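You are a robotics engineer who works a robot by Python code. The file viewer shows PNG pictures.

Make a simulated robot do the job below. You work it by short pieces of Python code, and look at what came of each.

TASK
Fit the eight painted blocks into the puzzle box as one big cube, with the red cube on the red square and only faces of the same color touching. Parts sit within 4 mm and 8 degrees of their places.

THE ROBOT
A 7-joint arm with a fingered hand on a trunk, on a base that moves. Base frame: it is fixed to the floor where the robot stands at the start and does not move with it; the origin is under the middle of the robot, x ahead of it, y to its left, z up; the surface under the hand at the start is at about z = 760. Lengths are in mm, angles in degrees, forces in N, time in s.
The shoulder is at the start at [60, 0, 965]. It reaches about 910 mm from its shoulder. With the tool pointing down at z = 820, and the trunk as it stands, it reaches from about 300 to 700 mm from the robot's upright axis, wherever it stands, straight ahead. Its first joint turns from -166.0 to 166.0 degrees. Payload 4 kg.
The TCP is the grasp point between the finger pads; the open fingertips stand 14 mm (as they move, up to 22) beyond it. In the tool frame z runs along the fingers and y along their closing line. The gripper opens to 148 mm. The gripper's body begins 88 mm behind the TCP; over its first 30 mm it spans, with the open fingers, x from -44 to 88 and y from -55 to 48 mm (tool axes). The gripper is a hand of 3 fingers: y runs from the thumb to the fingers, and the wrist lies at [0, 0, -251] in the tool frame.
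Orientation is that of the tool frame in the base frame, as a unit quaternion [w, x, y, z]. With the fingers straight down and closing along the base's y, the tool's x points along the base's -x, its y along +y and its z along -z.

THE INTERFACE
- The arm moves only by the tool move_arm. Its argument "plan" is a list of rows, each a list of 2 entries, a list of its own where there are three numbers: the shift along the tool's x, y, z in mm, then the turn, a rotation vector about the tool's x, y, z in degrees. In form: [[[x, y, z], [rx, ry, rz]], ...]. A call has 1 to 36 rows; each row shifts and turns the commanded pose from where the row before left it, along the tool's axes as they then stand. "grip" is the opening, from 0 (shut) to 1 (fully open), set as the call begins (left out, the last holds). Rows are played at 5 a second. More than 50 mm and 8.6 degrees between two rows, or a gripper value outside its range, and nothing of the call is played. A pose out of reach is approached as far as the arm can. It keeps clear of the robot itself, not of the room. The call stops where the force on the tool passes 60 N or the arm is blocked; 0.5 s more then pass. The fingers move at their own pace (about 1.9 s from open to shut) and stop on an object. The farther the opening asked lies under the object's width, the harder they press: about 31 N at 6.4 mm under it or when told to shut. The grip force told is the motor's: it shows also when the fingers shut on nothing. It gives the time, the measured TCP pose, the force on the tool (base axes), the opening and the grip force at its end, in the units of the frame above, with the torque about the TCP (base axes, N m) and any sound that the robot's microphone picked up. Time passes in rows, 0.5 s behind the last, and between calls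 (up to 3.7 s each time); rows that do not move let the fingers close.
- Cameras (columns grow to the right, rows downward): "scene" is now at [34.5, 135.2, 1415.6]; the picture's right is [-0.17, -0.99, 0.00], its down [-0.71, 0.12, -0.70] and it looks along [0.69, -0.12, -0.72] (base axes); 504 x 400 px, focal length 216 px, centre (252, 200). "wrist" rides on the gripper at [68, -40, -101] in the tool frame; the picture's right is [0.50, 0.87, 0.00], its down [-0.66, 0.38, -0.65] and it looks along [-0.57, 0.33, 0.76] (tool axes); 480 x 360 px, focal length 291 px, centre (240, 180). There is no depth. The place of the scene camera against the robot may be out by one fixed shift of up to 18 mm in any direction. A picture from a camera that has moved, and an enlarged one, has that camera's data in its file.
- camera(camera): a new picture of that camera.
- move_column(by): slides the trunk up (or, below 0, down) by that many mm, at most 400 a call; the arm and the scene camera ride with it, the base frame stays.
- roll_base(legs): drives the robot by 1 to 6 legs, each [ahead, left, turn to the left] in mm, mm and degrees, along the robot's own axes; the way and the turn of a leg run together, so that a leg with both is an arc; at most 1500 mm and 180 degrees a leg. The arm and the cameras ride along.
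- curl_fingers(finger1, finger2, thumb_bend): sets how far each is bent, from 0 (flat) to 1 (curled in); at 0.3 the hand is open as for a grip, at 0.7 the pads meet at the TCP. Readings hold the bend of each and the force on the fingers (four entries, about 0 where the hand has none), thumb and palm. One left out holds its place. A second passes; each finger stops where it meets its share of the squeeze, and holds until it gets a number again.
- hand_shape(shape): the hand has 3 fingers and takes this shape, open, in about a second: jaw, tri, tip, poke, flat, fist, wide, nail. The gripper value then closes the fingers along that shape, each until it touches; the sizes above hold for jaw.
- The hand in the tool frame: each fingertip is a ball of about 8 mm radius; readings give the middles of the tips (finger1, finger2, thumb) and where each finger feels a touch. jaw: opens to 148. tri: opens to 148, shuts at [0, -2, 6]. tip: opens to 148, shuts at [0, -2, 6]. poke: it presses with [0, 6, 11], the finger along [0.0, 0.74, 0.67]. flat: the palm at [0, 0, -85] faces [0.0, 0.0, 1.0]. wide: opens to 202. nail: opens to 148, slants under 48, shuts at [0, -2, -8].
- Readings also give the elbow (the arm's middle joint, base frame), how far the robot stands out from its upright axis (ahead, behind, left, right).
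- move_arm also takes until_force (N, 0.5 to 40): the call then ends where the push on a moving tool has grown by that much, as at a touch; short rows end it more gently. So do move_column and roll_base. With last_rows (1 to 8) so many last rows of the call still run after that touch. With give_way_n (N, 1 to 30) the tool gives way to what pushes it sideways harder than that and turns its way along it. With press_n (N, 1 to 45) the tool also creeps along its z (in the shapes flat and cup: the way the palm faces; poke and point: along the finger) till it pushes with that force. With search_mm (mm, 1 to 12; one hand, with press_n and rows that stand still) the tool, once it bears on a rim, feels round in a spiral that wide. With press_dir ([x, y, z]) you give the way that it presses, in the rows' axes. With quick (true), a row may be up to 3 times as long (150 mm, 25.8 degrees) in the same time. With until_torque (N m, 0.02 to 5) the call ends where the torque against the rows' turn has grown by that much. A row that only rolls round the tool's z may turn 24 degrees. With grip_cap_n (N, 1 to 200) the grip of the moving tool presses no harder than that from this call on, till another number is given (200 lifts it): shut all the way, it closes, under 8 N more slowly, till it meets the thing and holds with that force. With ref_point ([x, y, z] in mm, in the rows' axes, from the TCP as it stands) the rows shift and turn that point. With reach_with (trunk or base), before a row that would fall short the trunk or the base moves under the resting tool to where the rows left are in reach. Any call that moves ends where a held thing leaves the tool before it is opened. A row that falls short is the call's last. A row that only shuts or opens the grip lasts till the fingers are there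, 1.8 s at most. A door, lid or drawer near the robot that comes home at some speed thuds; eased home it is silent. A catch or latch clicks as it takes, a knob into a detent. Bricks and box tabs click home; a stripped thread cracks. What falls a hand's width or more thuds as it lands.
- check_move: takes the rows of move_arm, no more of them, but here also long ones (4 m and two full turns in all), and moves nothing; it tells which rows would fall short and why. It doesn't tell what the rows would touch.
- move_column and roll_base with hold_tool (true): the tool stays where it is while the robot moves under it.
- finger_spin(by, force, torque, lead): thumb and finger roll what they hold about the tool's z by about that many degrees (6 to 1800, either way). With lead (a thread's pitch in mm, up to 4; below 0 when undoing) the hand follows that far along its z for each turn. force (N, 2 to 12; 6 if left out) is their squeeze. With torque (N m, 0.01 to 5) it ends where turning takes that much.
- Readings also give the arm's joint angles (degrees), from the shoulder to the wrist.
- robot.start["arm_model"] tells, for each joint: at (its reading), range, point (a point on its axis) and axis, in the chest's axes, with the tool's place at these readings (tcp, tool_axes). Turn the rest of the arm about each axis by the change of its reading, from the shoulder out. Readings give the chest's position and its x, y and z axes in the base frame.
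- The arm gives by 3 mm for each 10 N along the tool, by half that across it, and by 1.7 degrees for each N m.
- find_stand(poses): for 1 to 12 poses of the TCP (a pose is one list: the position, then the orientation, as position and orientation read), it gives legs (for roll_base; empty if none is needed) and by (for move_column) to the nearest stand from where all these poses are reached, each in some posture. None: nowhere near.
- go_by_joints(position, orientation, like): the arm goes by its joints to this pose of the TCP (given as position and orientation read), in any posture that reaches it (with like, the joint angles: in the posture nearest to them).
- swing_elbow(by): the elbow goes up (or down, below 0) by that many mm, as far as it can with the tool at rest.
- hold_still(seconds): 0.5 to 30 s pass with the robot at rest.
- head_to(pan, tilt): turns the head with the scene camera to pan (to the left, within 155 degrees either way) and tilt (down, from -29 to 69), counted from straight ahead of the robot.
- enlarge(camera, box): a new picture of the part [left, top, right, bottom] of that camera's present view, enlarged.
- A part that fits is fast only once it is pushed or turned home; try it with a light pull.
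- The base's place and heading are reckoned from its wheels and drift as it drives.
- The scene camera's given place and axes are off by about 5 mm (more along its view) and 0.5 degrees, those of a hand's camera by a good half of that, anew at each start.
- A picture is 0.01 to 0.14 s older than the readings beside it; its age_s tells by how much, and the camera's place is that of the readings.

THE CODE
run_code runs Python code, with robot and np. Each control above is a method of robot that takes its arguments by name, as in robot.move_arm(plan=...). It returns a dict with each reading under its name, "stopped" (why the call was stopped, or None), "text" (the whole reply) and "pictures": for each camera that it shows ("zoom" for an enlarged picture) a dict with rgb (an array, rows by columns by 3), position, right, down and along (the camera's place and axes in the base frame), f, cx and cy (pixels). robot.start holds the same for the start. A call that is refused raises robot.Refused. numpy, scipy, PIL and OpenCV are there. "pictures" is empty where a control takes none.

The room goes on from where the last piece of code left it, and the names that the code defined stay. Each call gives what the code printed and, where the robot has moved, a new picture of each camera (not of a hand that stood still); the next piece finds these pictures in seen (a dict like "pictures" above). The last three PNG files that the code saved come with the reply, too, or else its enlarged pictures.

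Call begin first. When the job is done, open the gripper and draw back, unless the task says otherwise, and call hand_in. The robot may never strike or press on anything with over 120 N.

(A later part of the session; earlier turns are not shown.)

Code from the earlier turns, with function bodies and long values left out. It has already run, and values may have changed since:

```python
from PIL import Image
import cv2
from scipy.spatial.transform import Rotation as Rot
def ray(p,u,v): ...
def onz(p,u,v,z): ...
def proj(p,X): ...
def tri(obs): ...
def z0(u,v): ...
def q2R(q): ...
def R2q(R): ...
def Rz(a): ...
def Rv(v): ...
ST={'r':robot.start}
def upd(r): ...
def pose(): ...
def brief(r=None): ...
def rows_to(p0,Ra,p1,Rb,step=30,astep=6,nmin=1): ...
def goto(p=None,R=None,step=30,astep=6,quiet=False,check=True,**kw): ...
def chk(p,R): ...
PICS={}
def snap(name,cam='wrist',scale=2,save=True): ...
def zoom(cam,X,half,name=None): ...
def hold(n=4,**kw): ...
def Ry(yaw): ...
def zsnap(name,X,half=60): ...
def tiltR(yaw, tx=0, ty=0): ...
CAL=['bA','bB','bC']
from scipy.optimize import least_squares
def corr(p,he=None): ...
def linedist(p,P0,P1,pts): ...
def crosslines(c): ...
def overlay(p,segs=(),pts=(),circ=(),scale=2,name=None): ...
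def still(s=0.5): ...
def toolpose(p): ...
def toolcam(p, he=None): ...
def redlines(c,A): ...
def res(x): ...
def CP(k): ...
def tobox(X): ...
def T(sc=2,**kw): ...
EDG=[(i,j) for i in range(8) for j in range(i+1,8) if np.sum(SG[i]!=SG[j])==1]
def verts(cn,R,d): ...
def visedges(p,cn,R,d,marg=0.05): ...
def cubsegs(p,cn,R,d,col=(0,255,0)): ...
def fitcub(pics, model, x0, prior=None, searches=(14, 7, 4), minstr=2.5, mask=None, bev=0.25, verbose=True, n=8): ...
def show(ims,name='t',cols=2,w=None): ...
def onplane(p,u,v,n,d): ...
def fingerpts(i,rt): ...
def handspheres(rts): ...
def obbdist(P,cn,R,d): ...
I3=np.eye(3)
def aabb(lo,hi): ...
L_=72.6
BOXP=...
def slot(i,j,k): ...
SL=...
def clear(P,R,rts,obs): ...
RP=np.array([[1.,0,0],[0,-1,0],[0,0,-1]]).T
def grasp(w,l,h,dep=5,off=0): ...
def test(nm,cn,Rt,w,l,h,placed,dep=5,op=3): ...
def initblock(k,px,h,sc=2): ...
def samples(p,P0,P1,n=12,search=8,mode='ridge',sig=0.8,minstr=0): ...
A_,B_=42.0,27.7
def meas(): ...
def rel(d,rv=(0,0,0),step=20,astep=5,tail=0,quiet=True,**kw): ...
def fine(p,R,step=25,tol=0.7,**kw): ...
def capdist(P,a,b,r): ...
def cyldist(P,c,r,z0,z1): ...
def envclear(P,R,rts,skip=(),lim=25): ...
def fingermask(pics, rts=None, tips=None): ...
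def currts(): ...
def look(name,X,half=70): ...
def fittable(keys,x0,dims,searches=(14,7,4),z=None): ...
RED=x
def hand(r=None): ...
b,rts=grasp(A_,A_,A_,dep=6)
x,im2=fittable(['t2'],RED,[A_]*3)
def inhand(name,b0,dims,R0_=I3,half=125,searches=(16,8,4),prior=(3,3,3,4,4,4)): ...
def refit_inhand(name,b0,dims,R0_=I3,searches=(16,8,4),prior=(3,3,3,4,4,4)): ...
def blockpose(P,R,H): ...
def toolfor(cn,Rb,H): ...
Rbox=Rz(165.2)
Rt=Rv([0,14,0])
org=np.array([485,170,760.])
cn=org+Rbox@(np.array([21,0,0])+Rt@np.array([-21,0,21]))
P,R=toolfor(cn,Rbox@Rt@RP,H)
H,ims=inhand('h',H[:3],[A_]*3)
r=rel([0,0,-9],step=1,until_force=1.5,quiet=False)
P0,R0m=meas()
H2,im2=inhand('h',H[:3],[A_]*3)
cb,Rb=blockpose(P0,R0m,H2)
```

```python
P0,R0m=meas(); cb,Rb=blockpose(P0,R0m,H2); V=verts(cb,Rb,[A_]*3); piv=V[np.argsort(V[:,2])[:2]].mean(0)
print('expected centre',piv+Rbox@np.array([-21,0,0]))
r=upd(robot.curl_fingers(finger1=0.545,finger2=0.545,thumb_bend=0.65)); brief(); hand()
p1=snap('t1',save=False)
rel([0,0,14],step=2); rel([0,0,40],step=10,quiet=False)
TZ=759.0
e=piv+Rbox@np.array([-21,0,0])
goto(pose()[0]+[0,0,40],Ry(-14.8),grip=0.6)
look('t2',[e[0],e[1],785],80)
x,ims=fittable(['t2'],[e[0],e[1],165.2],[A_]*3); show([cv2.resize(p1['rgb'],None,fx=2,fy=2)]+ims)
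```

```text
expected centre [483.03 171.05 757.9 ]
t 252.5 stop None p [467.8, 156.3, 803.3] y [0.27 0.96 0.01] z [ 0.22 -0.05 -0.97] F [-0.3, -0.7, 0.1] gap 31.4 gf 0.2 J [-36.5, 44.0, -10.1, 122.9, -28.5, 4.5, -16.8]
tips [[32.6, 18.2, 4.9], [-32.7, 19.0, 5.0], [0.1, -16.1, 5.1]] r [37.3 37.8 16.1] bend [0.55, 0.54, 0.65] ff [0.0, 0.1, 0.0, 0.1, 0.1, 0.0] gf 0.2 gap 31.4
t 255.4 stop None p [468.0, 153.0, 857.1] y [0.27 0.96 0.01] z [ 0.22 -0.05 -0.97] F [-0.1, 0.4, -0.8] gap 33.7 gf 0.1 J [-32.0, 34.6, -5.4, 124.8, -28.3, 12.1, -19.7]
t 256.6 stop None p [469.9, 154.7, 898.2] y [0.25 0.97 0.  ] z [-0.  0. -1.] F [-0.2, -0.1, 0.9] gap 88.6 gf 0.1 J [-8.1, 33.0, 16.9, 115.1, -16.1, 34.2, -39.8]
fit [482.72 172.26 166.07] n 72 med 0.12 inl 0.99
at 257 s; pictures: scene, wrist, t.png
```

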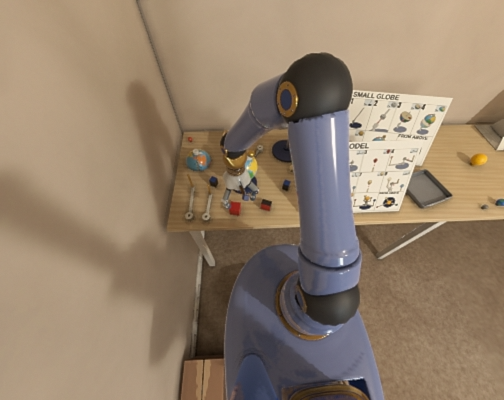

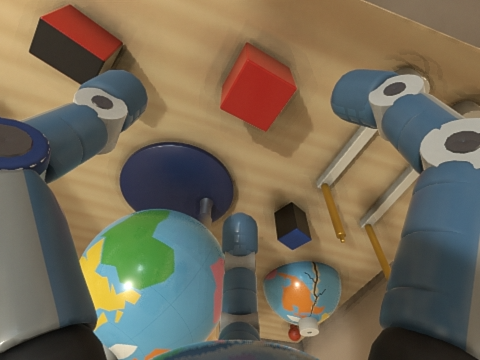

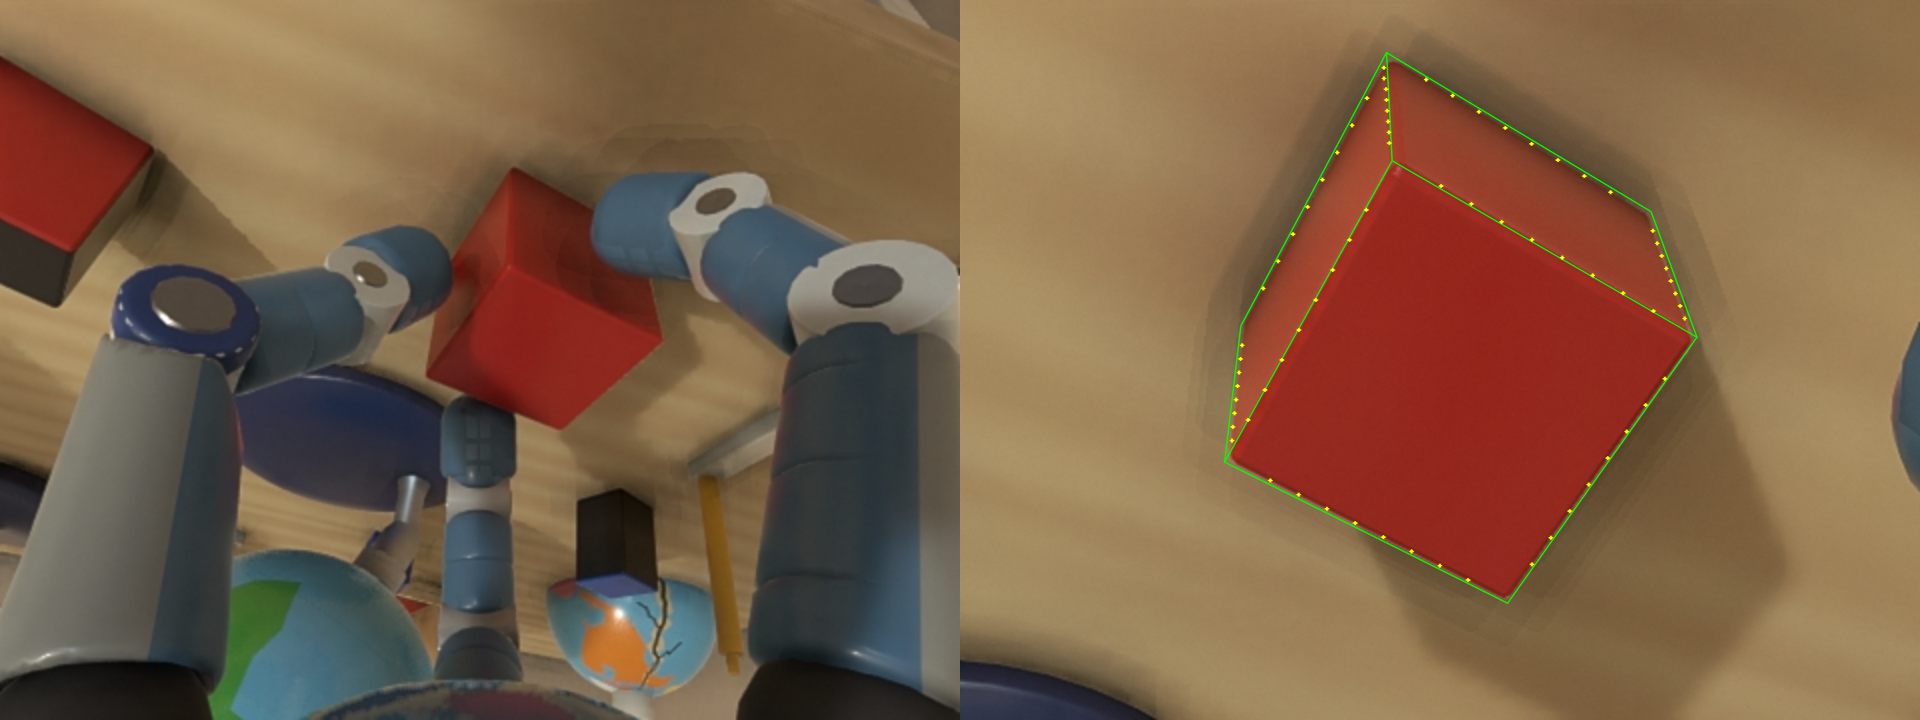

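```python
def grasp(w,l,h,dep=5,off=0):
    rf=(w/2+5.5)/.8660254; yc=rf/2-off
    return np.array([0,yc,5.3-dep+h/2]),[rf,rf,l/2-yc+5.5]
def g4r(r): return (2*(r-8))/148
def pick(xy,yaw,w,l,h,dep=6,off=0,marg=7,z=None,up=75,cap=8,lift=30):
    # yaw: yaw of the hand; w across the pinch, l along tool y
    z=TZ if z is None else z
    b,rts=grasp(w,l,h,dep,off); ro=max((w/2+8+marg*.866)/.866,l/2-b[1]+8+marg)
    dims=[w,l,h]; x=np.array([xy[0],xy[1],yaw],float); allims=[]
    for hgt in (up,24):
        R=Ry(x[2]); P=np.array([x[0],x[1],z+h/2])-R@b
        if hgt==up:
            print('clear',envclear(P,R,[ro]*3),envclear(P+[0,0,40],R,[ro]*3))
            r=fine(P+[0,0,hgt],R,step=15,grip=g4r(ro),tol=1.2)
        else: r=fine(P+[0,0,hgt],R,step=12,tol=1)
        if r['stopped']: return None
        look('pk',[x[0],x[1],z+h/2],80 if hgt>40 else 100)
        x2,ims=fittable(['pk'],x,dims,z=z); allims+=ims
        if np.linalg.norm(x2[:2]-x[:2])>4 or LASTFIT['inl']<0.75 or LASTFIT['n']<25:
            print('block not where expected'); show(allims); return None
        x=x2
    R=Ry(x[2]); P=np.array([x[0],x[1],z+h/2])-R@b
    Pm,Rm=meas()
    r=rel(P-Pm,np.degrees(Rot.from_matrix(R@Rm.T).as_rotvec()),step=3,until_force=4)
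    if r['stopped']: show(allims); return None
    Pm,Rm=meas(); print('at grasp err',Pm-P)
    hold(8,grip=0,grip_cap_n=cap); hand()
    rel([0,0,lift],step=6); hand()
    H,ims=inhand('h',b,dims,prior=(3,3,3,1.5,1.5,1.5)); show(allims+ims,cols=3,w=1920)
    return H
LASTFIT={}
def fitcub(pics,model,x0,prior=None,searches=(14,7,4),minstr=2.5,mask=None,bev=0.25,verbose=True,n=8):
    x=np.array(x0,float)
    for sr in searches:
        cn,R,d=model(x); V=verts(cn,R,np.array(d)-2*bev); ob=[]
        for pi,p in enumerate(pics):
            for e,sil in visedges(p,cn,R,d):
                A,B=V[EDG[e][0]],V[EDG[e][1]]
                q,st=samples(p,A+(B-A)*.1,B+(A-B)*.1,n,sr,'edge',minstr=minstr)
                if mask is not None and len(q):
                    m=mask(pi,q,A,B); q=q[m]; st=st[m]
                if len(q): ob.append((pi,e,sil,q,np.clip(st/10,.3,1)))
        def res(x):
            cn,R,d=model(x); V=verts(cn,R,np.array(d)-2*bev)
            r=[linedist(pics[pi],V[EDG[e][0]],V[EDG[e][1]],q)*np.linalg.norm(cn-pics[pi]['position'])/pics[pi]['f']*w*(1 if sil else .4) for pi,e,sil,q,w in ob]
            if prior is not None: r.append((x-np.array(x0))/np.array(prior)*0.5)
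            return np.concatenate(r+[np.zeros(1)])
        s=least_squares(res,x,loss='cauchy',f_scale=0.3 if sr<8 else 0.8); x=s.x
    LASTFIT.update(n=len(s.fun),inl=(np.abs(s.fun)<.45).mean())
    if verbose: print('fit',x,'n',len(s.fun),'med',np.median(np.abs(s.fun)).round(2),'inl',LASTFIT['inl'].round(2))
    ims=[overlay(p,cubsegs(p,*model(x)),np.vstack([q for pi,e,sil,q,w in ob if pi==i]+[np.zeros((0,2))]),scale=2) for i,p in enumerate(pics)]
    return x,ims
H=pick(x[:2],x[2]-180,A_,A_,A_,dep=6,off=0)
```

```text
clear {} {}
fine err [ 0.23  1.05 -0.53] [ 0.01  0.15 -0.03] J [-9.2, 36.9, 15.5, 113.3, -17.7, 31.9, -39.4]
fit [480.74 171.37 -14.09] n 73 med 0.1 inl 1.0
fine err [-0.11  0.28 -0.25] [-0.06  0.01  0.26] J [-11.8, 43.8, 12.3, 112.8, -20.0, 25.4, -36.9]
fit [483.09 171.88 -13.99] n 63 med 0.08 inl 1.0
at grasp err [-2.62  0.17  1.32]
tips [[28.3, 13.9, 5.6], [-26.3, 14.1, 4.7], [-0.1, -9.5, 3.7]] r [31.5 29.8  9.5] bend [0.58, 0.59, 0.68] ff [5.9, 5.6, 0.0, 0.0, 4.6, 0.0] gf 8.5 gap 27.9
   touch: [[22.0, 14.0, 4.6], [-20.5, 14.0, 5.7], [0.8, -2.8, 5.0]]
tips [[27.9, 14.8, 4.6], [-26.3, 14.1, 4.7], [-0.1, -9.5, 3.7]] r [31.6 29.8  9.5] bend [0.58, 0.59, 0.68] ff [5.9, 5.6, 0.1, 0.0, 4.7, 0.0] gf 8.1 gap 27.9
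   touch: [[21.0, 14.4, 5.2], [-20.2, 13.8, 4.6], [-0.4, -2.7, 5.0]]
fit [ 0.41 17.16 20.01  1.2  -0.44 -0.59] n 70 med 0.08 inl 1.0
at 271 s; pictures: scene, wrist, t.png
```

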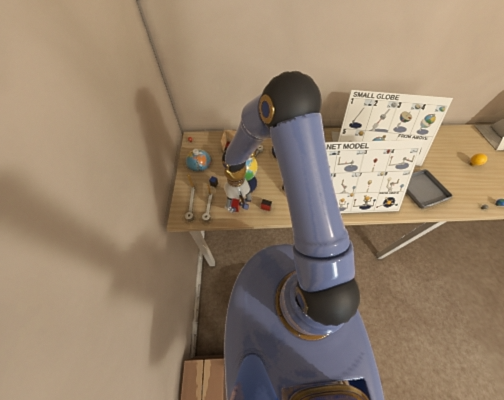

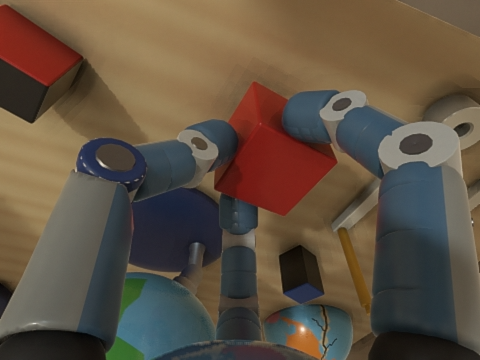

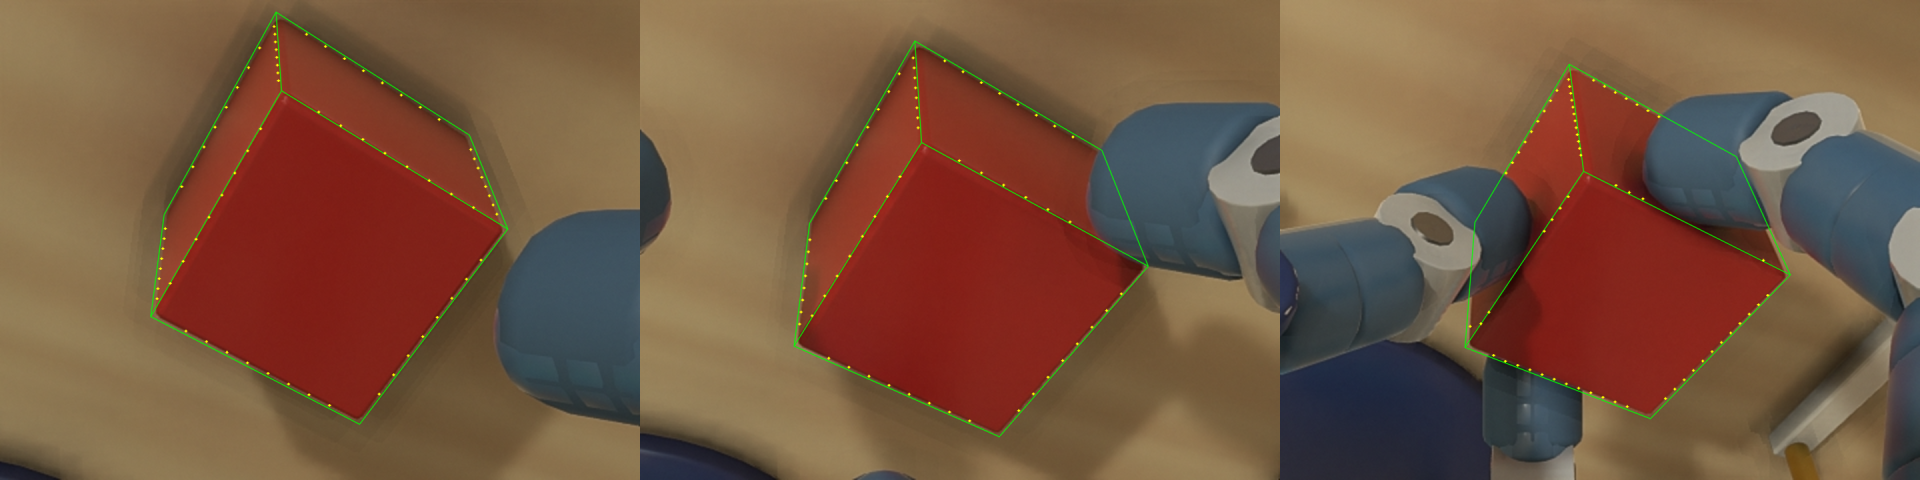

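```python
def rayobb(o,d,ob):
    cn,R,dm=ob; o2=R.T@(o-cn); d2=R.T@d; d2=np.where(np.abs(d2)<1e-9,1e-9,d2)
    t1=(-np.array(dm)/2-o2)/d2; t2=(np.array(dm)/2-o2)/d2
    a=np.minimum(t1,t2).max(); b=np.maximum(t1,t2).min()
    return a if (a<b and b>0) else np.inf
def occmask(pics,occ,grow=0.8):
    fm=fingermask(pics)
    def m(pi,q,A,B):
        p=pics[pi]; ok=fm(pi,q,A,B) if 'tool' in p else np.ones(len(q),bool)
        a,b=proj(p,np.array([A,B])); oc=occ(pi) if callable(occ) else occ
        for n,(u,v) in enumerate(q):
            f=np.clip((np.array([u,v])-a)@(b-a)/((b-a)@(b-a)),0,1)
            za=(A-p['position'])@p['along']; zb=(B-p['position'])@p['along']; f=f*za/(f*za+(1-f)*zb)
            X=A+(B-A)*f; d=X-p['position']; D=np.linalg.norm(d); d/=D
            for cn,R,dm in oc:
                if rayobb(p['position'],d,(cn,R,np.array(dm)+2*grow))<D-4: ok[n]=False; break
        return ok
    return m
CO=43.3   # cross lies this far from each wall
def boxframe(c): R=Rz(c[3]); return c[:3]-R@np.array([CO,CO,0]),R
def toworld(o,c=None):
    O,R=boxframe(BX if c is None else c); return (O+R@o[0],R@o[1],o[2])
def bpt(X,c=None):
    O,R=boxframe(BX if c is None else c); return O+R@np.array(X,float)
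def inbox(X,c=None):
    O,R=boxframe(BX if c is None else c); return R.T@(np.array(X)-O)
def floorlines(c):
    R=Rz(c[3]); o=c[:3]
    return [(o+R@np.array(a,float),o+R@np.array(b,float),m) for a,b,m in [((-39,0,0),(-3,0,0),'ridge'),((3,0,0),(25,0,0),'ridge'),((0,-39,0),(0,-3,0),'ridge'),((0,3,0),(0,25,0),'ridge'),((-42,-39,0),(-42,-3,0),'edge'),((-39,-42,0),(-3,-42,0),'edge'),((-42,3,0),(-42,25,0),'edge'),((3,-42,0),(25,-42,0),'edge')]]
def fitfloor(keys,c0,occ=(),searches=(25,10,5),zs=0.7):
    pics=[CP(k) for k in keys]; c=np.array(c0,float)
    for sr in searches:
        def oc(pi):
            o=[toworld(BOXP[k],c) for k in ('wallX','wallY','rimU','rimV')]+[toworld(o,c) for o in occ]
            if 'held' in pics[pi]: o.append(pics[pi]['held'])
            return o
        m=occmask(pics,oc,0.3); ob=[]
        for pi,p in enumerate(pics):
            for j,(A,B,md) in enumerate(floorlines(c)):
                if md=='edge' and sr>10: continue
                q,st=samples(p,A,B,8,sr,md,minstr=35 if md=='ridge' else 5)
                if len(q): q=q[m(pi,q,A,B)]
                if len(q): ob.append((pi,j,q))
        def res(x):
            Ls=floorlines(x)
            return np.concatenate([linedist(pics[pi],*Ls[j][:2],q)*np.linalg.norm(x[:3]-pics[pi]['position'])/pics[pi]['f']*(1 if j<4 else .5) for pi,j,q in ob]+[[(x[2]-c0[2])/zs*.3],(x-c0)*.01])
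        s=least_squares(res,c,loss='cauchy',f_scale=1 if sr>10 else .3); c=s.x
    print('floor',c,'n',len(s.fun),'med',np.median(np.abs(s.fun)).round(2),'inl',(np.abs(s.fun)<.4).mean().round(2))
    ims=[overlay(p,[l[:2] for l in floorlines(c)]+sum([cubsegs(p,*toworld(BOXP[k],c),col=(0,255,255)) for k in ('wallX','wallY','rimU','rimV')],[]),np.vstack([q for pi,j,q in ob if pi==i]+[np.zeros((0,2))])) for i,p in enumerate(pics)]
    return c,ims
def lookh(name,X,half,H,dims):
    z=look(name,X,half); cb,Rb=blockpose(*z['tool'],H); z['held']=(cb,Rb,dims); return z
BX=np.array([847.05,165.67,766.0,165.2])
goto([450,150,1060],Ry(-14.8),step=20)
r=upd(robot.roll_base(legs=[[190,0,0]])); brief(); print(r['robot x, y, heading'])
goto([800,165,1040],Ry(-14.8))
goto([815,170,960],Ry(-14.8),step=15)
lookh('t1',BX[:3],80,H,[A_]*3); hand()
BX,ims=fitfloor(['t1'],BX); show(ims)
```

```text
t 274.3 stop None p [447.7, 149.9, 1060.2] y [0.26 0.97 0.  ] z [-0.  0. -1.] F [0.6, -0.9, 0.4] gap 28.1 gf 8.4 J [-1.6, 12.3, 23.5, 111.6, -5.6, 57.1, -47.7]
t 276.1 stop None p [632.0, 146.1, 1060.5] y [0.26 0.97 0.  ] z [-0.  0. -1.] F [0.2, 0.2, -0.4] gap 27.6 gf 8.2 J [-1.6, 12.4, 23.5, 111.5, -5.6, 57.3, -47.7]
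[207.0, -3.6, -0.2]
t 277.8 stop None p [800.2, 166.6, 1038.5] y [ 0.26  0.97 -0.01] z [-0.01 -0.   -1.  ] F [-0.1, 0.4, -0.5] gap 27.7 gf 8.3 J [-6.5, 41.2, 19.5, 70.7, -13.4, 70.6, -49.4]
t 279.6 stop None p [813.9, 168.5, 960.1] y [0.26 0.97 0.01] z [ 0.01  0.   -1.  ] F [-0.2, -0.4, -0.3] gap 27.4 gf 7.9 J [-7.2, 48.1, 18.0, 72.3, -15.2, 61.3, -48.7]
tips [[28.2, 13.6, 4.8], [-26.2, 13.8, 5.3], [0.2, -10.3, 4.9]] r [31.2 29.6 10.3] bend [0.58, 0.59, 0.68] ff [6.4, 6.1, 0.0, 0.1, 3.8, 0.1] gf 7.5 gap 27.4
   touch: [[22.8, 12.5, 5.0], [-20.3, 13.8, 5.3], [0.1, -4.7, 5.4]]
floor [847.51 162.27 766.15 165.05] n 57 med 0.01 inl 1.0
at 280 s; pictures: scene, wrist, t.png
```

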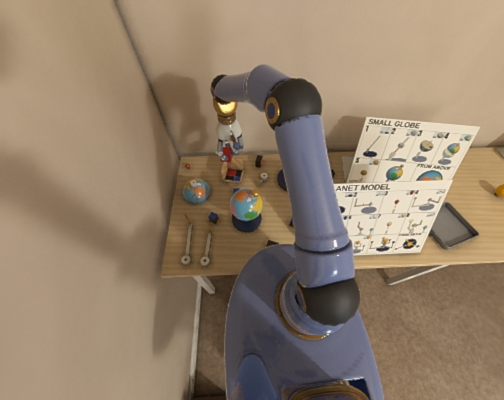

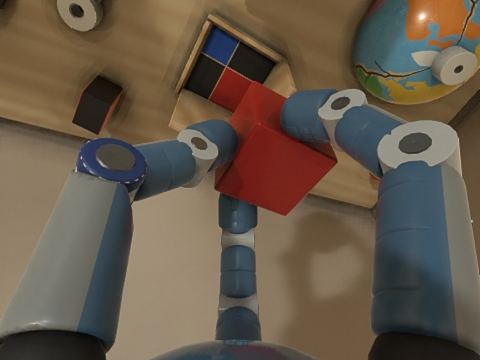

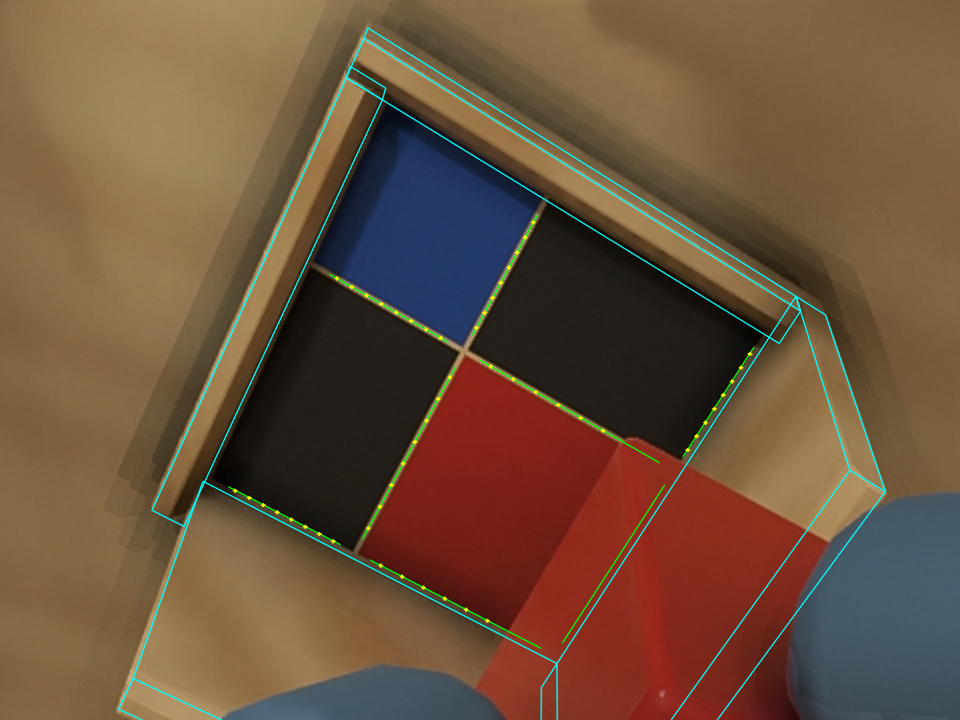

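```python
def moveby(P0,Ra,P1,Rb,step=5,astep=3,tail=0,quiet=True,**kw):
    rows=rows_to(np.array(P0,float),Ra,np.array(P1,float),Rb,step,astep)+[[[0,0,0],[0,0,0]]]*tail
    for i in range(0,len(rows),36):
        r=upd(robot.move_arm(plan=rows[i:i+36],**kw))
        if r['stopped']: break
    if r['stopped'] or not quiet: brief(r)
    return r
def blockinbox(P,R,H):
    cb,Rb=blockpose(P,R,H); O,Rx=boxframe(BX); return inbox(cb),Rx.T@Rb
def toolforbox(cn,Rb,H):
    O,Rx=boxframe(BX); return toolfor(O+Rx@np.array(cn,float),Rx@Rb,H)
def boxclear(P,R,rts,placed=(),lim=15):
    O,Rx=boxframe(BX); obs=dict(BOXP); obs.update({k:SL[k] for k in placed})
    return {k:v for k,v in clear(Rx.T@(P-O),Rx.T@R,rts,obs).items() if v[0]<lim}
def rvd(R): return np.degrees(Rot.from_matrix(R).as_rotvec())
Rt=Rv([0,14,0]); cnT=np.array([68,23,0])+Rt@np.array([-21,0,21]); RbT=Rt@RP
H,ims=inhand('h',H[:3],[A_]*3,prior=(3,3,3,1.5,1.5,1.5))
for dz,dv in [(85,8),(40,6),(12,3),(0,0)]:
    P,R=toolforbox(cnT+[0,dv,dz],RbT,H); print(dz,P,boxclear(P,R,[32,32,10]),boxclear(P,R,[38,38,17]),envclear(P,R,[38,38,17]))
P,R=toolforbox(cnT+[0,8,85],RbT,H)
fine(P,R,step=15,tol=1.5)
z=lookh('t1',BX[:3],100,H,[A_]*3)
BX,im2=fitfloor(['t1'],BX); show(ims+im2)
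cb,Rb=blockinbox(*z['tool'],H); print(cb-cnT,rvd(Rb@RbT.T))
```

```text
fit [ 0.3  17.06 20.03  1.08  0.16 -0.1 ] n 70 med 0.09 inl 1.0
85 [832.69 160.91 895.79] {} {} {}
40 [833.21 162.84 850.79] {} {} {}
12 [833.98 165.74 822.79] {'wallX': (13.2, 1), 'wallY': (12.6, 1)} {'wallX': (10.3, 1), 'wallY': (10.9, 1)} {'globe': (22.5, 4)}
0 [834.75 168.63 810.79] {'wallX': (11.4, 1), 'wallY': (7.2, 1)} {'wallX': (7.9, 1), 'wallY': (5.4, 1)} {'globe': (20.1, 4)}
fine err [-0.77  0.32 -0.02] [ 0.17  0.25 -0.09] J [-12.6, 48.1, 10.1, 85.5, -24.3, 37.0, -38.7]
floor [847.66 162.98 767.94 165.04] n 61 med 0.01 inl 0.98
[ 0.19  9.14 84.92] [ 0.28 -0.22  0.07]
at 285 s; pictures: scene, wrist, t.png
```

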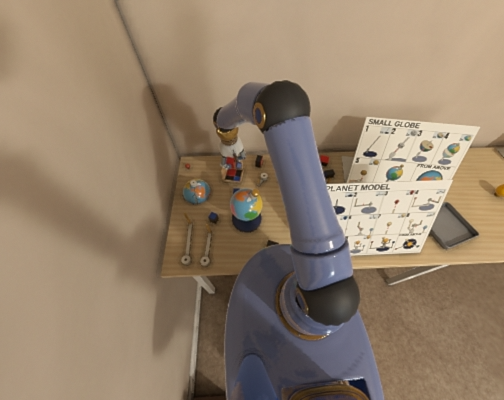

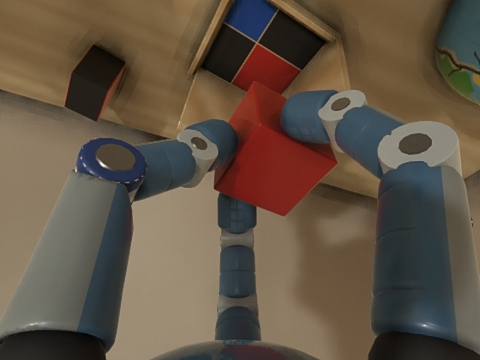

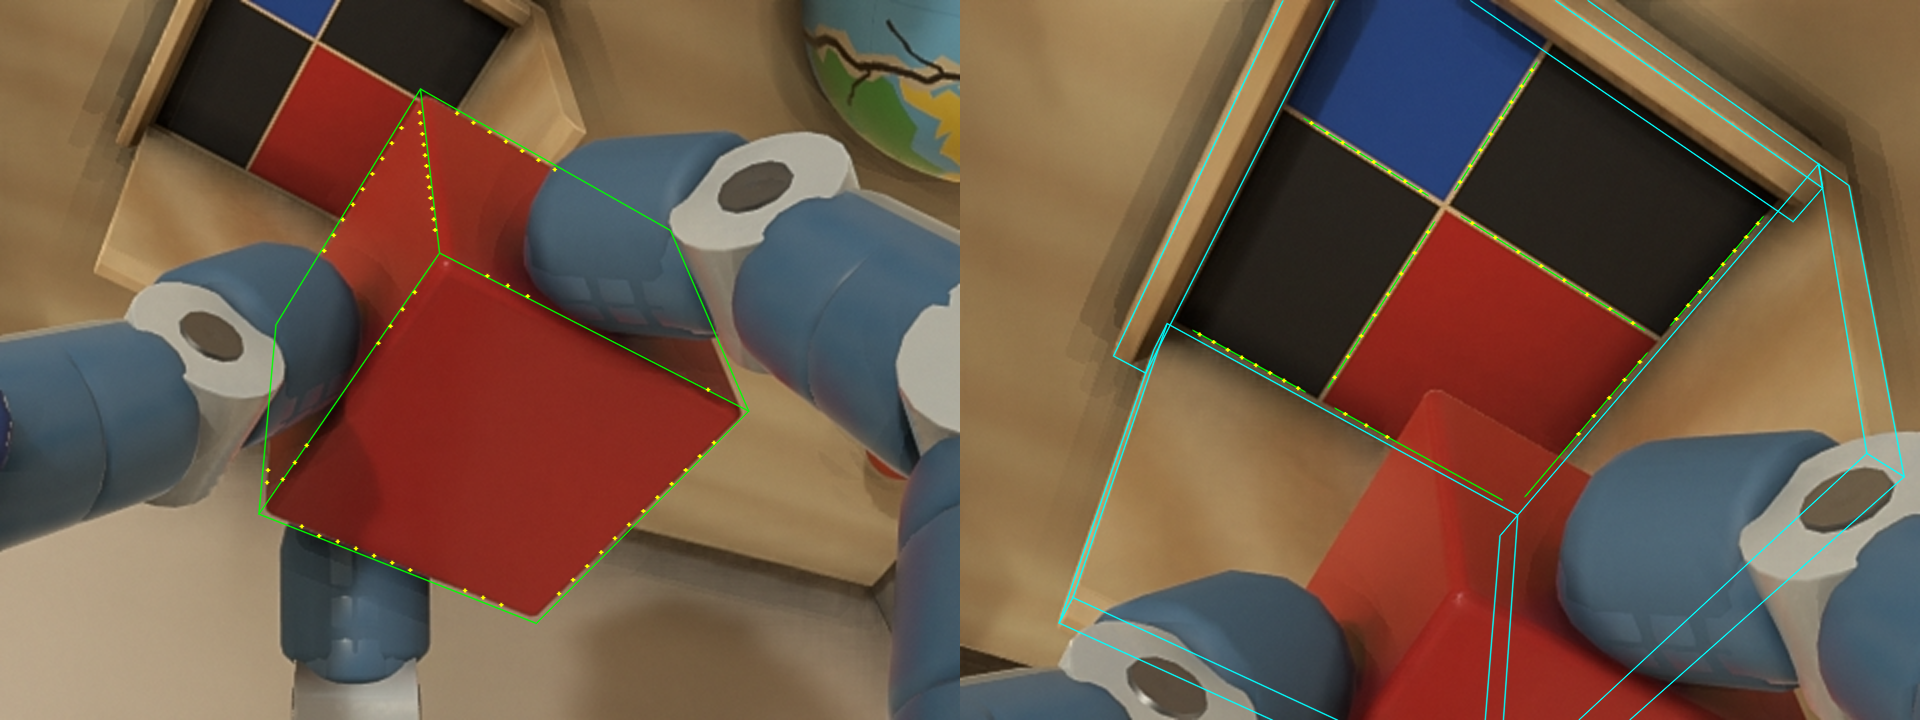

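```python
Rt=Rv([0,13,0]); cnT=np.array([68,23,0])+Rt@np.array([-21,0,21]); RbT=Rt@RP
allims=[]
for dz,dv in [(40,5),(12,2)]:
    P,R=toolforbox(cnT+[0,dv,dz],RbT,H)
    r=moveby(*z['tool'],P,R,step=4,until_force=3)
    if r['stopped']: break
    z=lookh('t1',BX[:3],120,H,[A_]*3)
    BX,im2=fitfloor(['t1'],BX,searches=(10,6,4)); allims+=im2
    cb,Rb=blockinbox(*z['tool'],H); print(cb-cnT,rvd(Rb@RbT.T))
show(allims); hand()
```

```text
floor [847.74 162.92 768.05 165.05] n 45 med 0.01 inl 0.98
[-0.03  3.89 40.07] [-0.21  0.22  0.08]
floor [847.17 163.54 768.01 165.07] n 26 med 0.0 inl 1.0
[-0.83  0.93 10.7 ] [-0.15 -0.3   0.09]
tips [[26.6, 13.7, 4.8], [-25.9, 13.5, 5.0], [0.2, -10.3, 4.9]] r [29.9 29.2 10.3] bend [0.58, 0.59, 0.68] ff [7.0, 6.7, 0.0, 0.1, 3.7, 0.1] gf 8.1 gap 27.6
   touch: [[22.2, 13.3, 5.8], [-20.9, 12.7, 5.1], [0.1, -4.3, 5.6]]
at 291 s; pictures: scene, wrist, t.png
```

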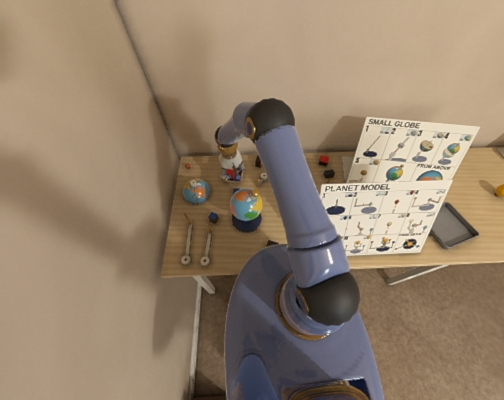

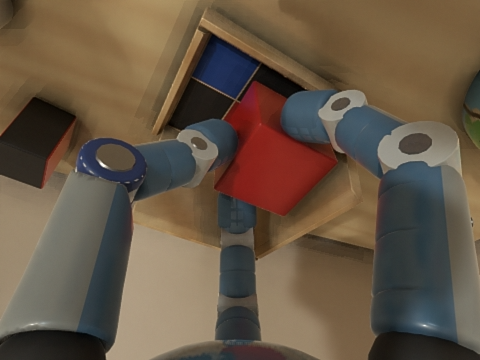

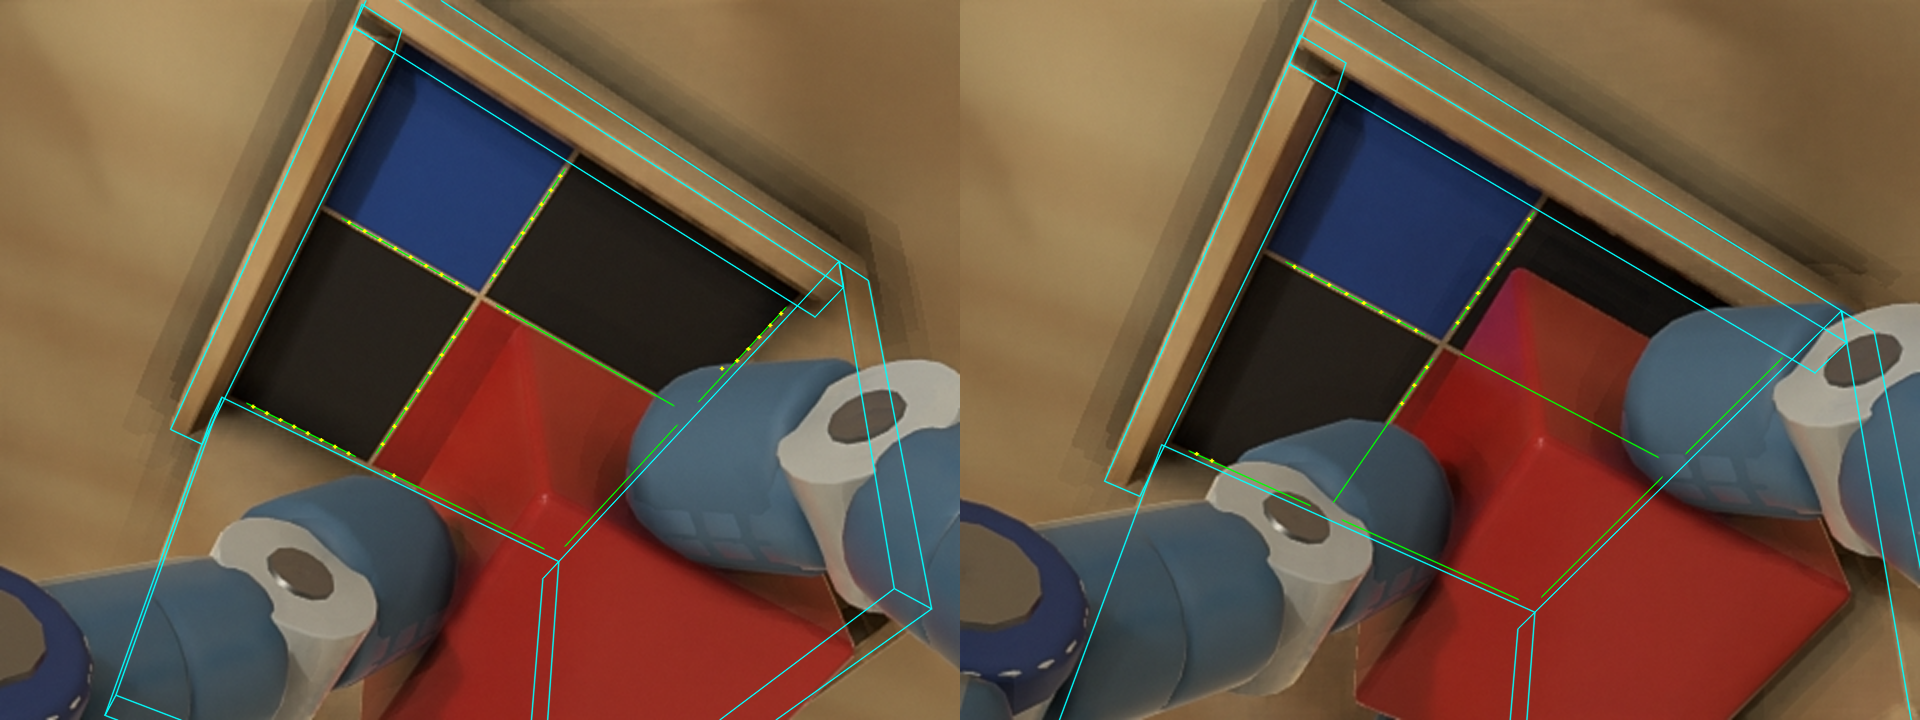

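```python
r=rel([0,0,-6],step=2,until_force=3)
r=rel([0,0,-11],step=1,until_force=1.8,quiet=False)
z=lookh('t1',BX[:3],120,H,[A_]*3); brief()
H2,im1=inhand('h',H[:3],[A_]*3,prior=(3,3,3,1.5,1.5,1.5))
BX,im2=fitfloor(['t1'],BX,searches=(10,6,4),zs=.1)
cb,Rb=blockinbox(*z['tool'],H2); print(cb-cnT,rvd(Rb@RbT.T)); print(verts(cb,Rb,[A_]*3)[np.argsort(verts(cb,Rb,[A_]*3)[:,2])[:2]])
show(im1+im2); hand()
```

```text
t 294.4 stop stopped in row 8: the force on the tool changed by as much as was asked; the commanded pose now lies on the row's line, as far along as the tool got p [836.5, 168.4, 810.2] y [0.26 0.97 0.02] z [ 0.22 -0.04 -0.97] F [-0.4, -0.1, -0.8] gap 27.7 gf 8.0 J [-14.3, 58.9, 8.1, 81.2, -25.5, 31.1, -36.7]
t 294.9 stop None p [836.5, 168.4, 810.2] y [0.26 0.97 0.02] z [ 0.22 -0.04 -0.97] F [-0.1, -0.5, 0.5] gap 27.7 gf 8.0 J [-14.3, 58.9, 8.1, 81.2, -25.5, 31.1, -36.7]
fit [ 3.5  15.77 17.08 -2.19  2.9  -0.77] n 71 med 0.16 inl 0.83
floor [846.43 163.74 768.01 165.07] n 13 med 0.0 inl 1.0
[2.69 2.98 0.38] [-3.06 -3.05  1.48]
[[71.5  46.04  0.14]
 [72.53  4.11  2.41]]
tips [[26.6, 13.7, 4.8], [-25.9, 13.5, 5.0], [0.2, -10.3, 4.9]] r [29.9 29.2 10.3] bend [0.58, 0.59, 0.68] ff [7.5, 7.2, 0.0, 0.1, 4.0, 0.0] gf 7.8 gap 27.7
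   touch: [[22.2, 12.6, 4.9], [-20.0, 12.8, 5.5], [-0.2, -3.8, 4.8]]
at 295 s; pictures: scene, wrist, t.png
```

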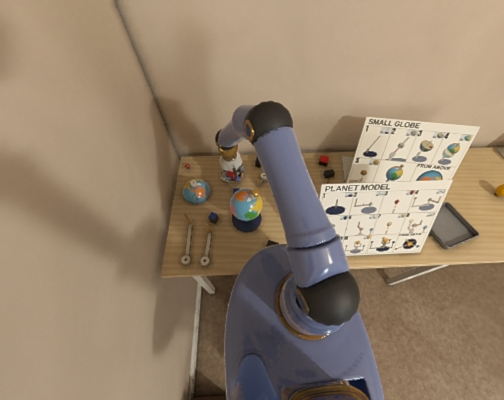

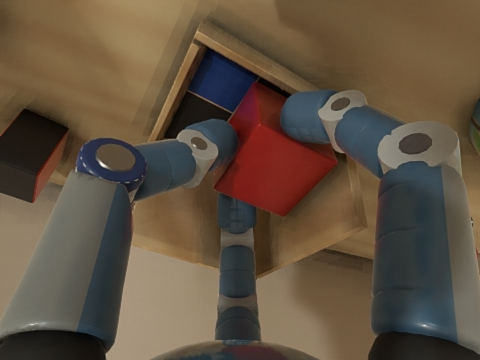

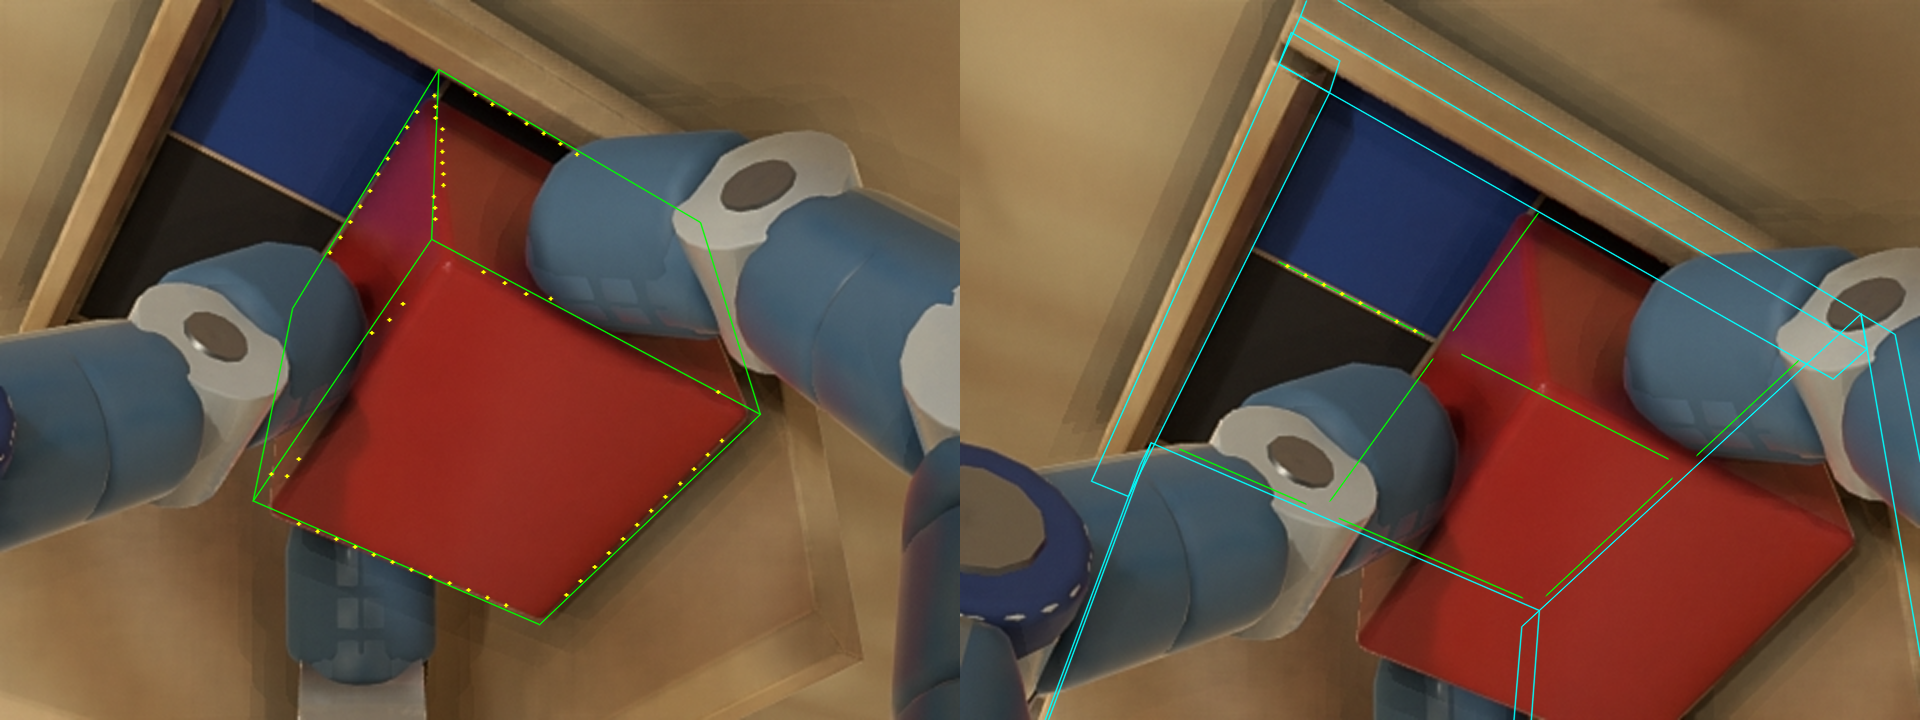

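```python
def mf(s=1.0):
    r=still(s); return np.array(r.get('mean force',r['force']))
print(mf(),ST['r']['position'])
for i in range(5):
    rel([0,0,-0.7]); f=mf(); print(f,ST['r']['position'])
    if f[2]>0.8: break
z=lookh('t1',BX[:3],120,H,[A_]*3)
cb,Rb=blockinbox(*z['tool'],H); V=verts(cb,Rb,[A_]*3); print(V[np.argsort(V[:,2])[:2]])
```

```text
[-0.04 -0.18  0.44] [836.5, 168.4, 810.2]
[ 0.22 -0.18  0.55] [836.5, 168.4, 810.2]
[0.38 0.71 2.69] [836.7, 168.0, 809.8]
[[66.72 45.86 -2.13]
 [66.77  3.86 -2.04]]
at 300 s; pictures: scene, wrist, 433_zoom.png
```

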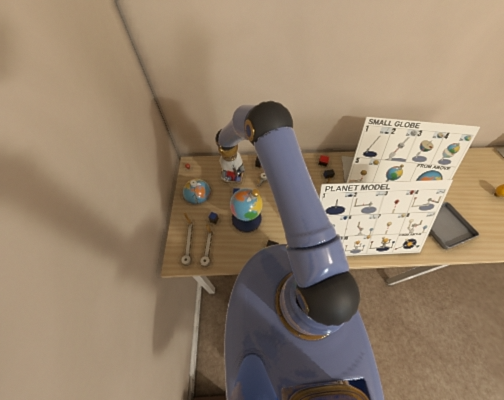

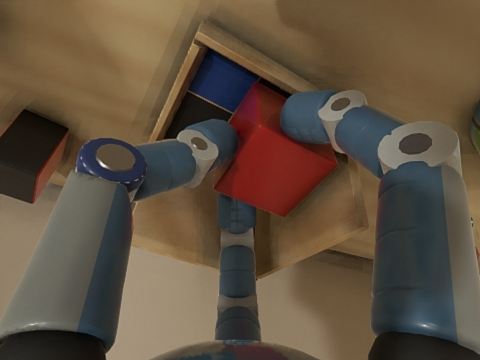

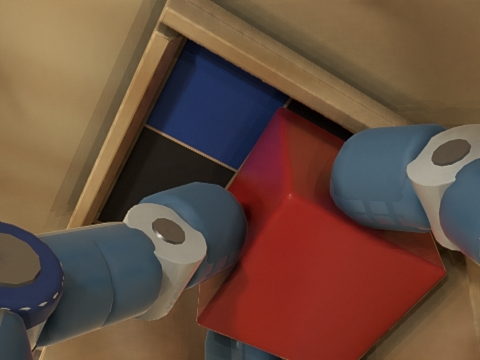

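```python
rel([0,0,0.5])
r=upd(robot.curl_fingers(finger1=0.55,finger2=0.55,thumb_bend=0.65)); brief(); hand()
O,Rx=boxframe(BX)
rel(Rx@np.array([2,2,16]),step=2,until_force=3); rel(Rx@np.array([4,4,50]),step=8,quiet=False)
def floorlines(c):
    R=Rz(c[3]); o=c[:3]; E=-42.4
    return [(o+R@np.array(a,float),o+R@np.array(b,float),m) for a,b,m in [((-39,0,0),(-3,0,0),'ridge'),((3,0,0),(25,0,0),'ridge'),((0,-39,0),(0,-3,0),'ridge'),((0,3,0),(0,25,0),'ridge'),((E,-39,0),(E,-3,0),'edge'),((-39,E,0),(-3,E,0),'edge'),((E,3,0),(E,25,0),'edge'),((3,E,0),(25,E,0),'edge')]]
CO=43.6; BX[2]=766.2
goto([825,150,930],Ry(10),step=15,grip=0.8)
look('t1',BX[:3]+[0,0,15],85)
Image.fromarray(PICS['t1']['rgb']).resize((960,720),Image.LANCZOS).save('t.png')
```

```text
t 301.3 stop None p [836.0, 168.0, 808.7] y [0.26 0.97 0.02] z [ 0.22 -0.04 -0.97] F [-0.7, -1.0, -1.4] gap 30.1 gf 0.6 J [-14.3, 59.0, 8.1, 81.1, -25.6, 31.1, -36.7]
tips [[32.5, 15.3, 5.1], [-30.6, 16.3, 6.2], [0.0, -15.2, 6.1]] r [35.8 34.7 15.2] bend [0.55, 0.55, 0.65] ff [0.0, 0.2, 0.1, 0.0, 0.2, 0.0] gf 0.6 gap 30.1
t 305.3 stop None p [826.5, 163.8, 876.6] y [0.26 0.97 0.02] z [ 0.22 -0.04 -0.97] F [0.1, 0.2, -0.6] gap 32.1 gf 0.1 J [-12.6, 50.0, 10.2, 85.6, -24.1, 35.6, -38.4]
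t 306.8 stop None p [824.5, 148.8, 929.7] y [-0.17  0.98 -0.  ] z [ 0.  0. -1.] F [0.7, -0.3, -0.3] gap 116.3 gf 0.2 J [-2.0, 52.7, 23.7, 71.2, -21.6, 60.2, -72.1]
at 307 s; pictures: scene, wrist, t.png
```

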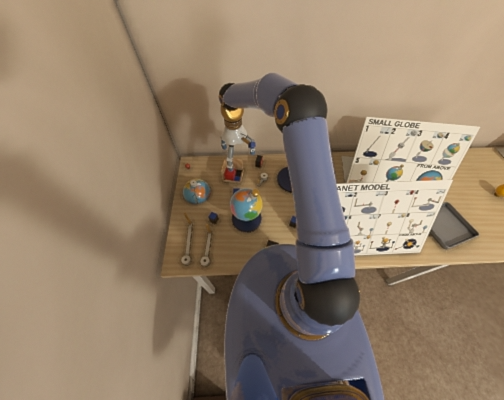

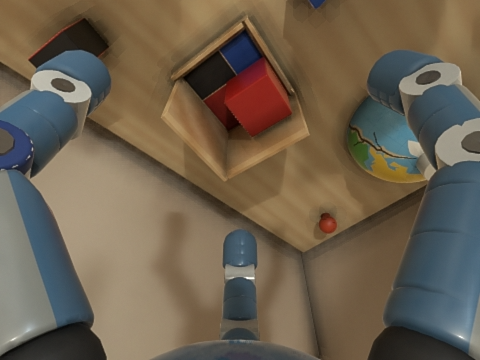

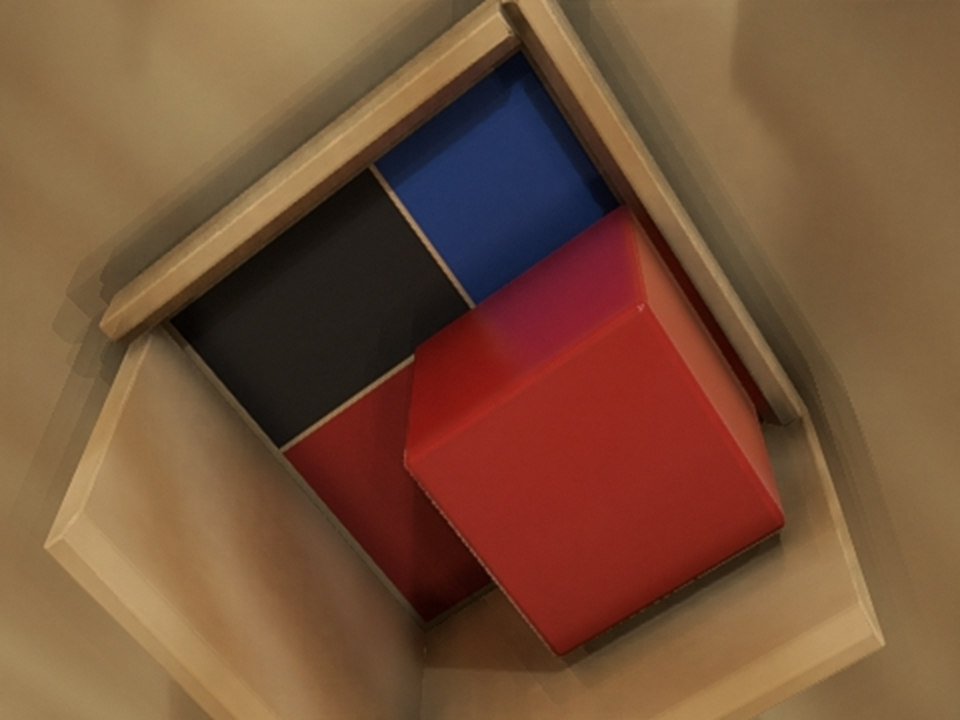

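```python
def boxedges(g):
    t,Hh,Le,Lo,hr,ch,hc=g
    return [((-t,3,Hh),(-t,Le-3,Hh)),((0,-t,Hh),(Lo-3,-t,Hh)),
            ((-t,Le,14),(-t,Le,Hh-4)),((Lo,-t,0),(Lo,-t,Hh-4)),
            ((Lo,5,hr),(Lo,Lo-3,hr)),((0,Lo,hr),(Le-3,Lo,hr)),
            ((Lo,0,14),(Lo,0,Hh-6)),((0,Le,14),(0,Le,Hh-6)),
            ((-ch,3,Hh),(-ch,Le-3,Hh)),((3,-ch,Hh),(Lo-3,-ch,Hh)),
            ((Le,4,hc),(Le,Le-4,hc)),((4,Le,hc),(Le-4,Le,hc))]
G=np.array([5.4,70.3,73,78.8,7.6,2.6,4.6])
c_old=np.array([847.05,165.67,767.42,165.2])
SH={'wallX':aabb([-5,0,0],[-2.5,L_,69]),'wallX2':aabb([-5,0,0],[0,L_,66]),'wallY':aabb([-5,-5,0],[L_+5,-2.5,69]),'wallY2':aabb([-5,-5,0],[L_+5,0,66])}
def edgeobs(pics,c,g,sr,occ=(),minstr=2.0):
    def oc(pi):
        o=[toworld(o,c) for o in list(SH.values())+list(occ)]
        if 'held' in pics[pi]: o.append(pics[pi]['held'])
        return o
    m=occmask(pics,oc,0.0); ob=[]
    for pi,p in enumerate(pics):
        for j,(a,b) in enumerate(boxedges(g)):
            A,B=bpt(a,c),bpt(b,c)
            q,st=samples(p,A,B,10,sr,'edge',minstr=minstr)
            if len(q): q=q[m(pi,q,A,B)]
            if len(q): ob.append((pi,j,q))
    return ob
pics=[CP(k) for k in CAL]
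for sr in (5,4,3):
    ob=edgeobs(pics,c_old,G,sr)
    def res(g):
        E=boxedges(g); return np.concatenate([linedist(pics[pi],bpt(E[j][0],c_old),bpt(E[j][1],c_old),q)*260/pics[pi]['f'] for pi,j,q in ob])
    s=least_squares(res,G,loss='cauchy',f_scale=.25); G=s.x; print(G,np.median(np.abs(s.fun)))
E=boxedges(G)
for j in range(len(E)):
    r_=np.concatenate([linedist(pics[pi],bpt(E[j][0],c_old),bpt(E[j][1],c_old),q)*260/pics[pi]['f'] for pi,jj,q in ob if jj==j]+[np.zeros(1)]); print(j,len(r_),np.median(np.abs(r_)).round(2))
show([overlay(pics[i],[(bpt(a,c_old),bpt(b,c_old)) for a,b in E],np.vstack([q for pi,j,q in ob if pi==i])) for i in (1,2,10,13)])
```

```text
[ 5.37 70.4  72.9  79.12  6.89  2.46  3.68] 0.15800981741416653
[ 5.36 70.43 72.9  79.12  6.9   2.45  3.66] 0.15148537616927807
[ 5.37 70.39 72.94 79.12  6.9   2.47  3.7 ] 0.13003934156380892
0 29 0.08
1 47 0.14
2 62 0.15
3 70 0.06
4 114 0.04
5 136 0.09
6 66 0.24
7 101 0.3
8 43 0.14
9 53 0.1
10 116 0.18
11 141 0.21
at 307 s; pictures: t.png
```

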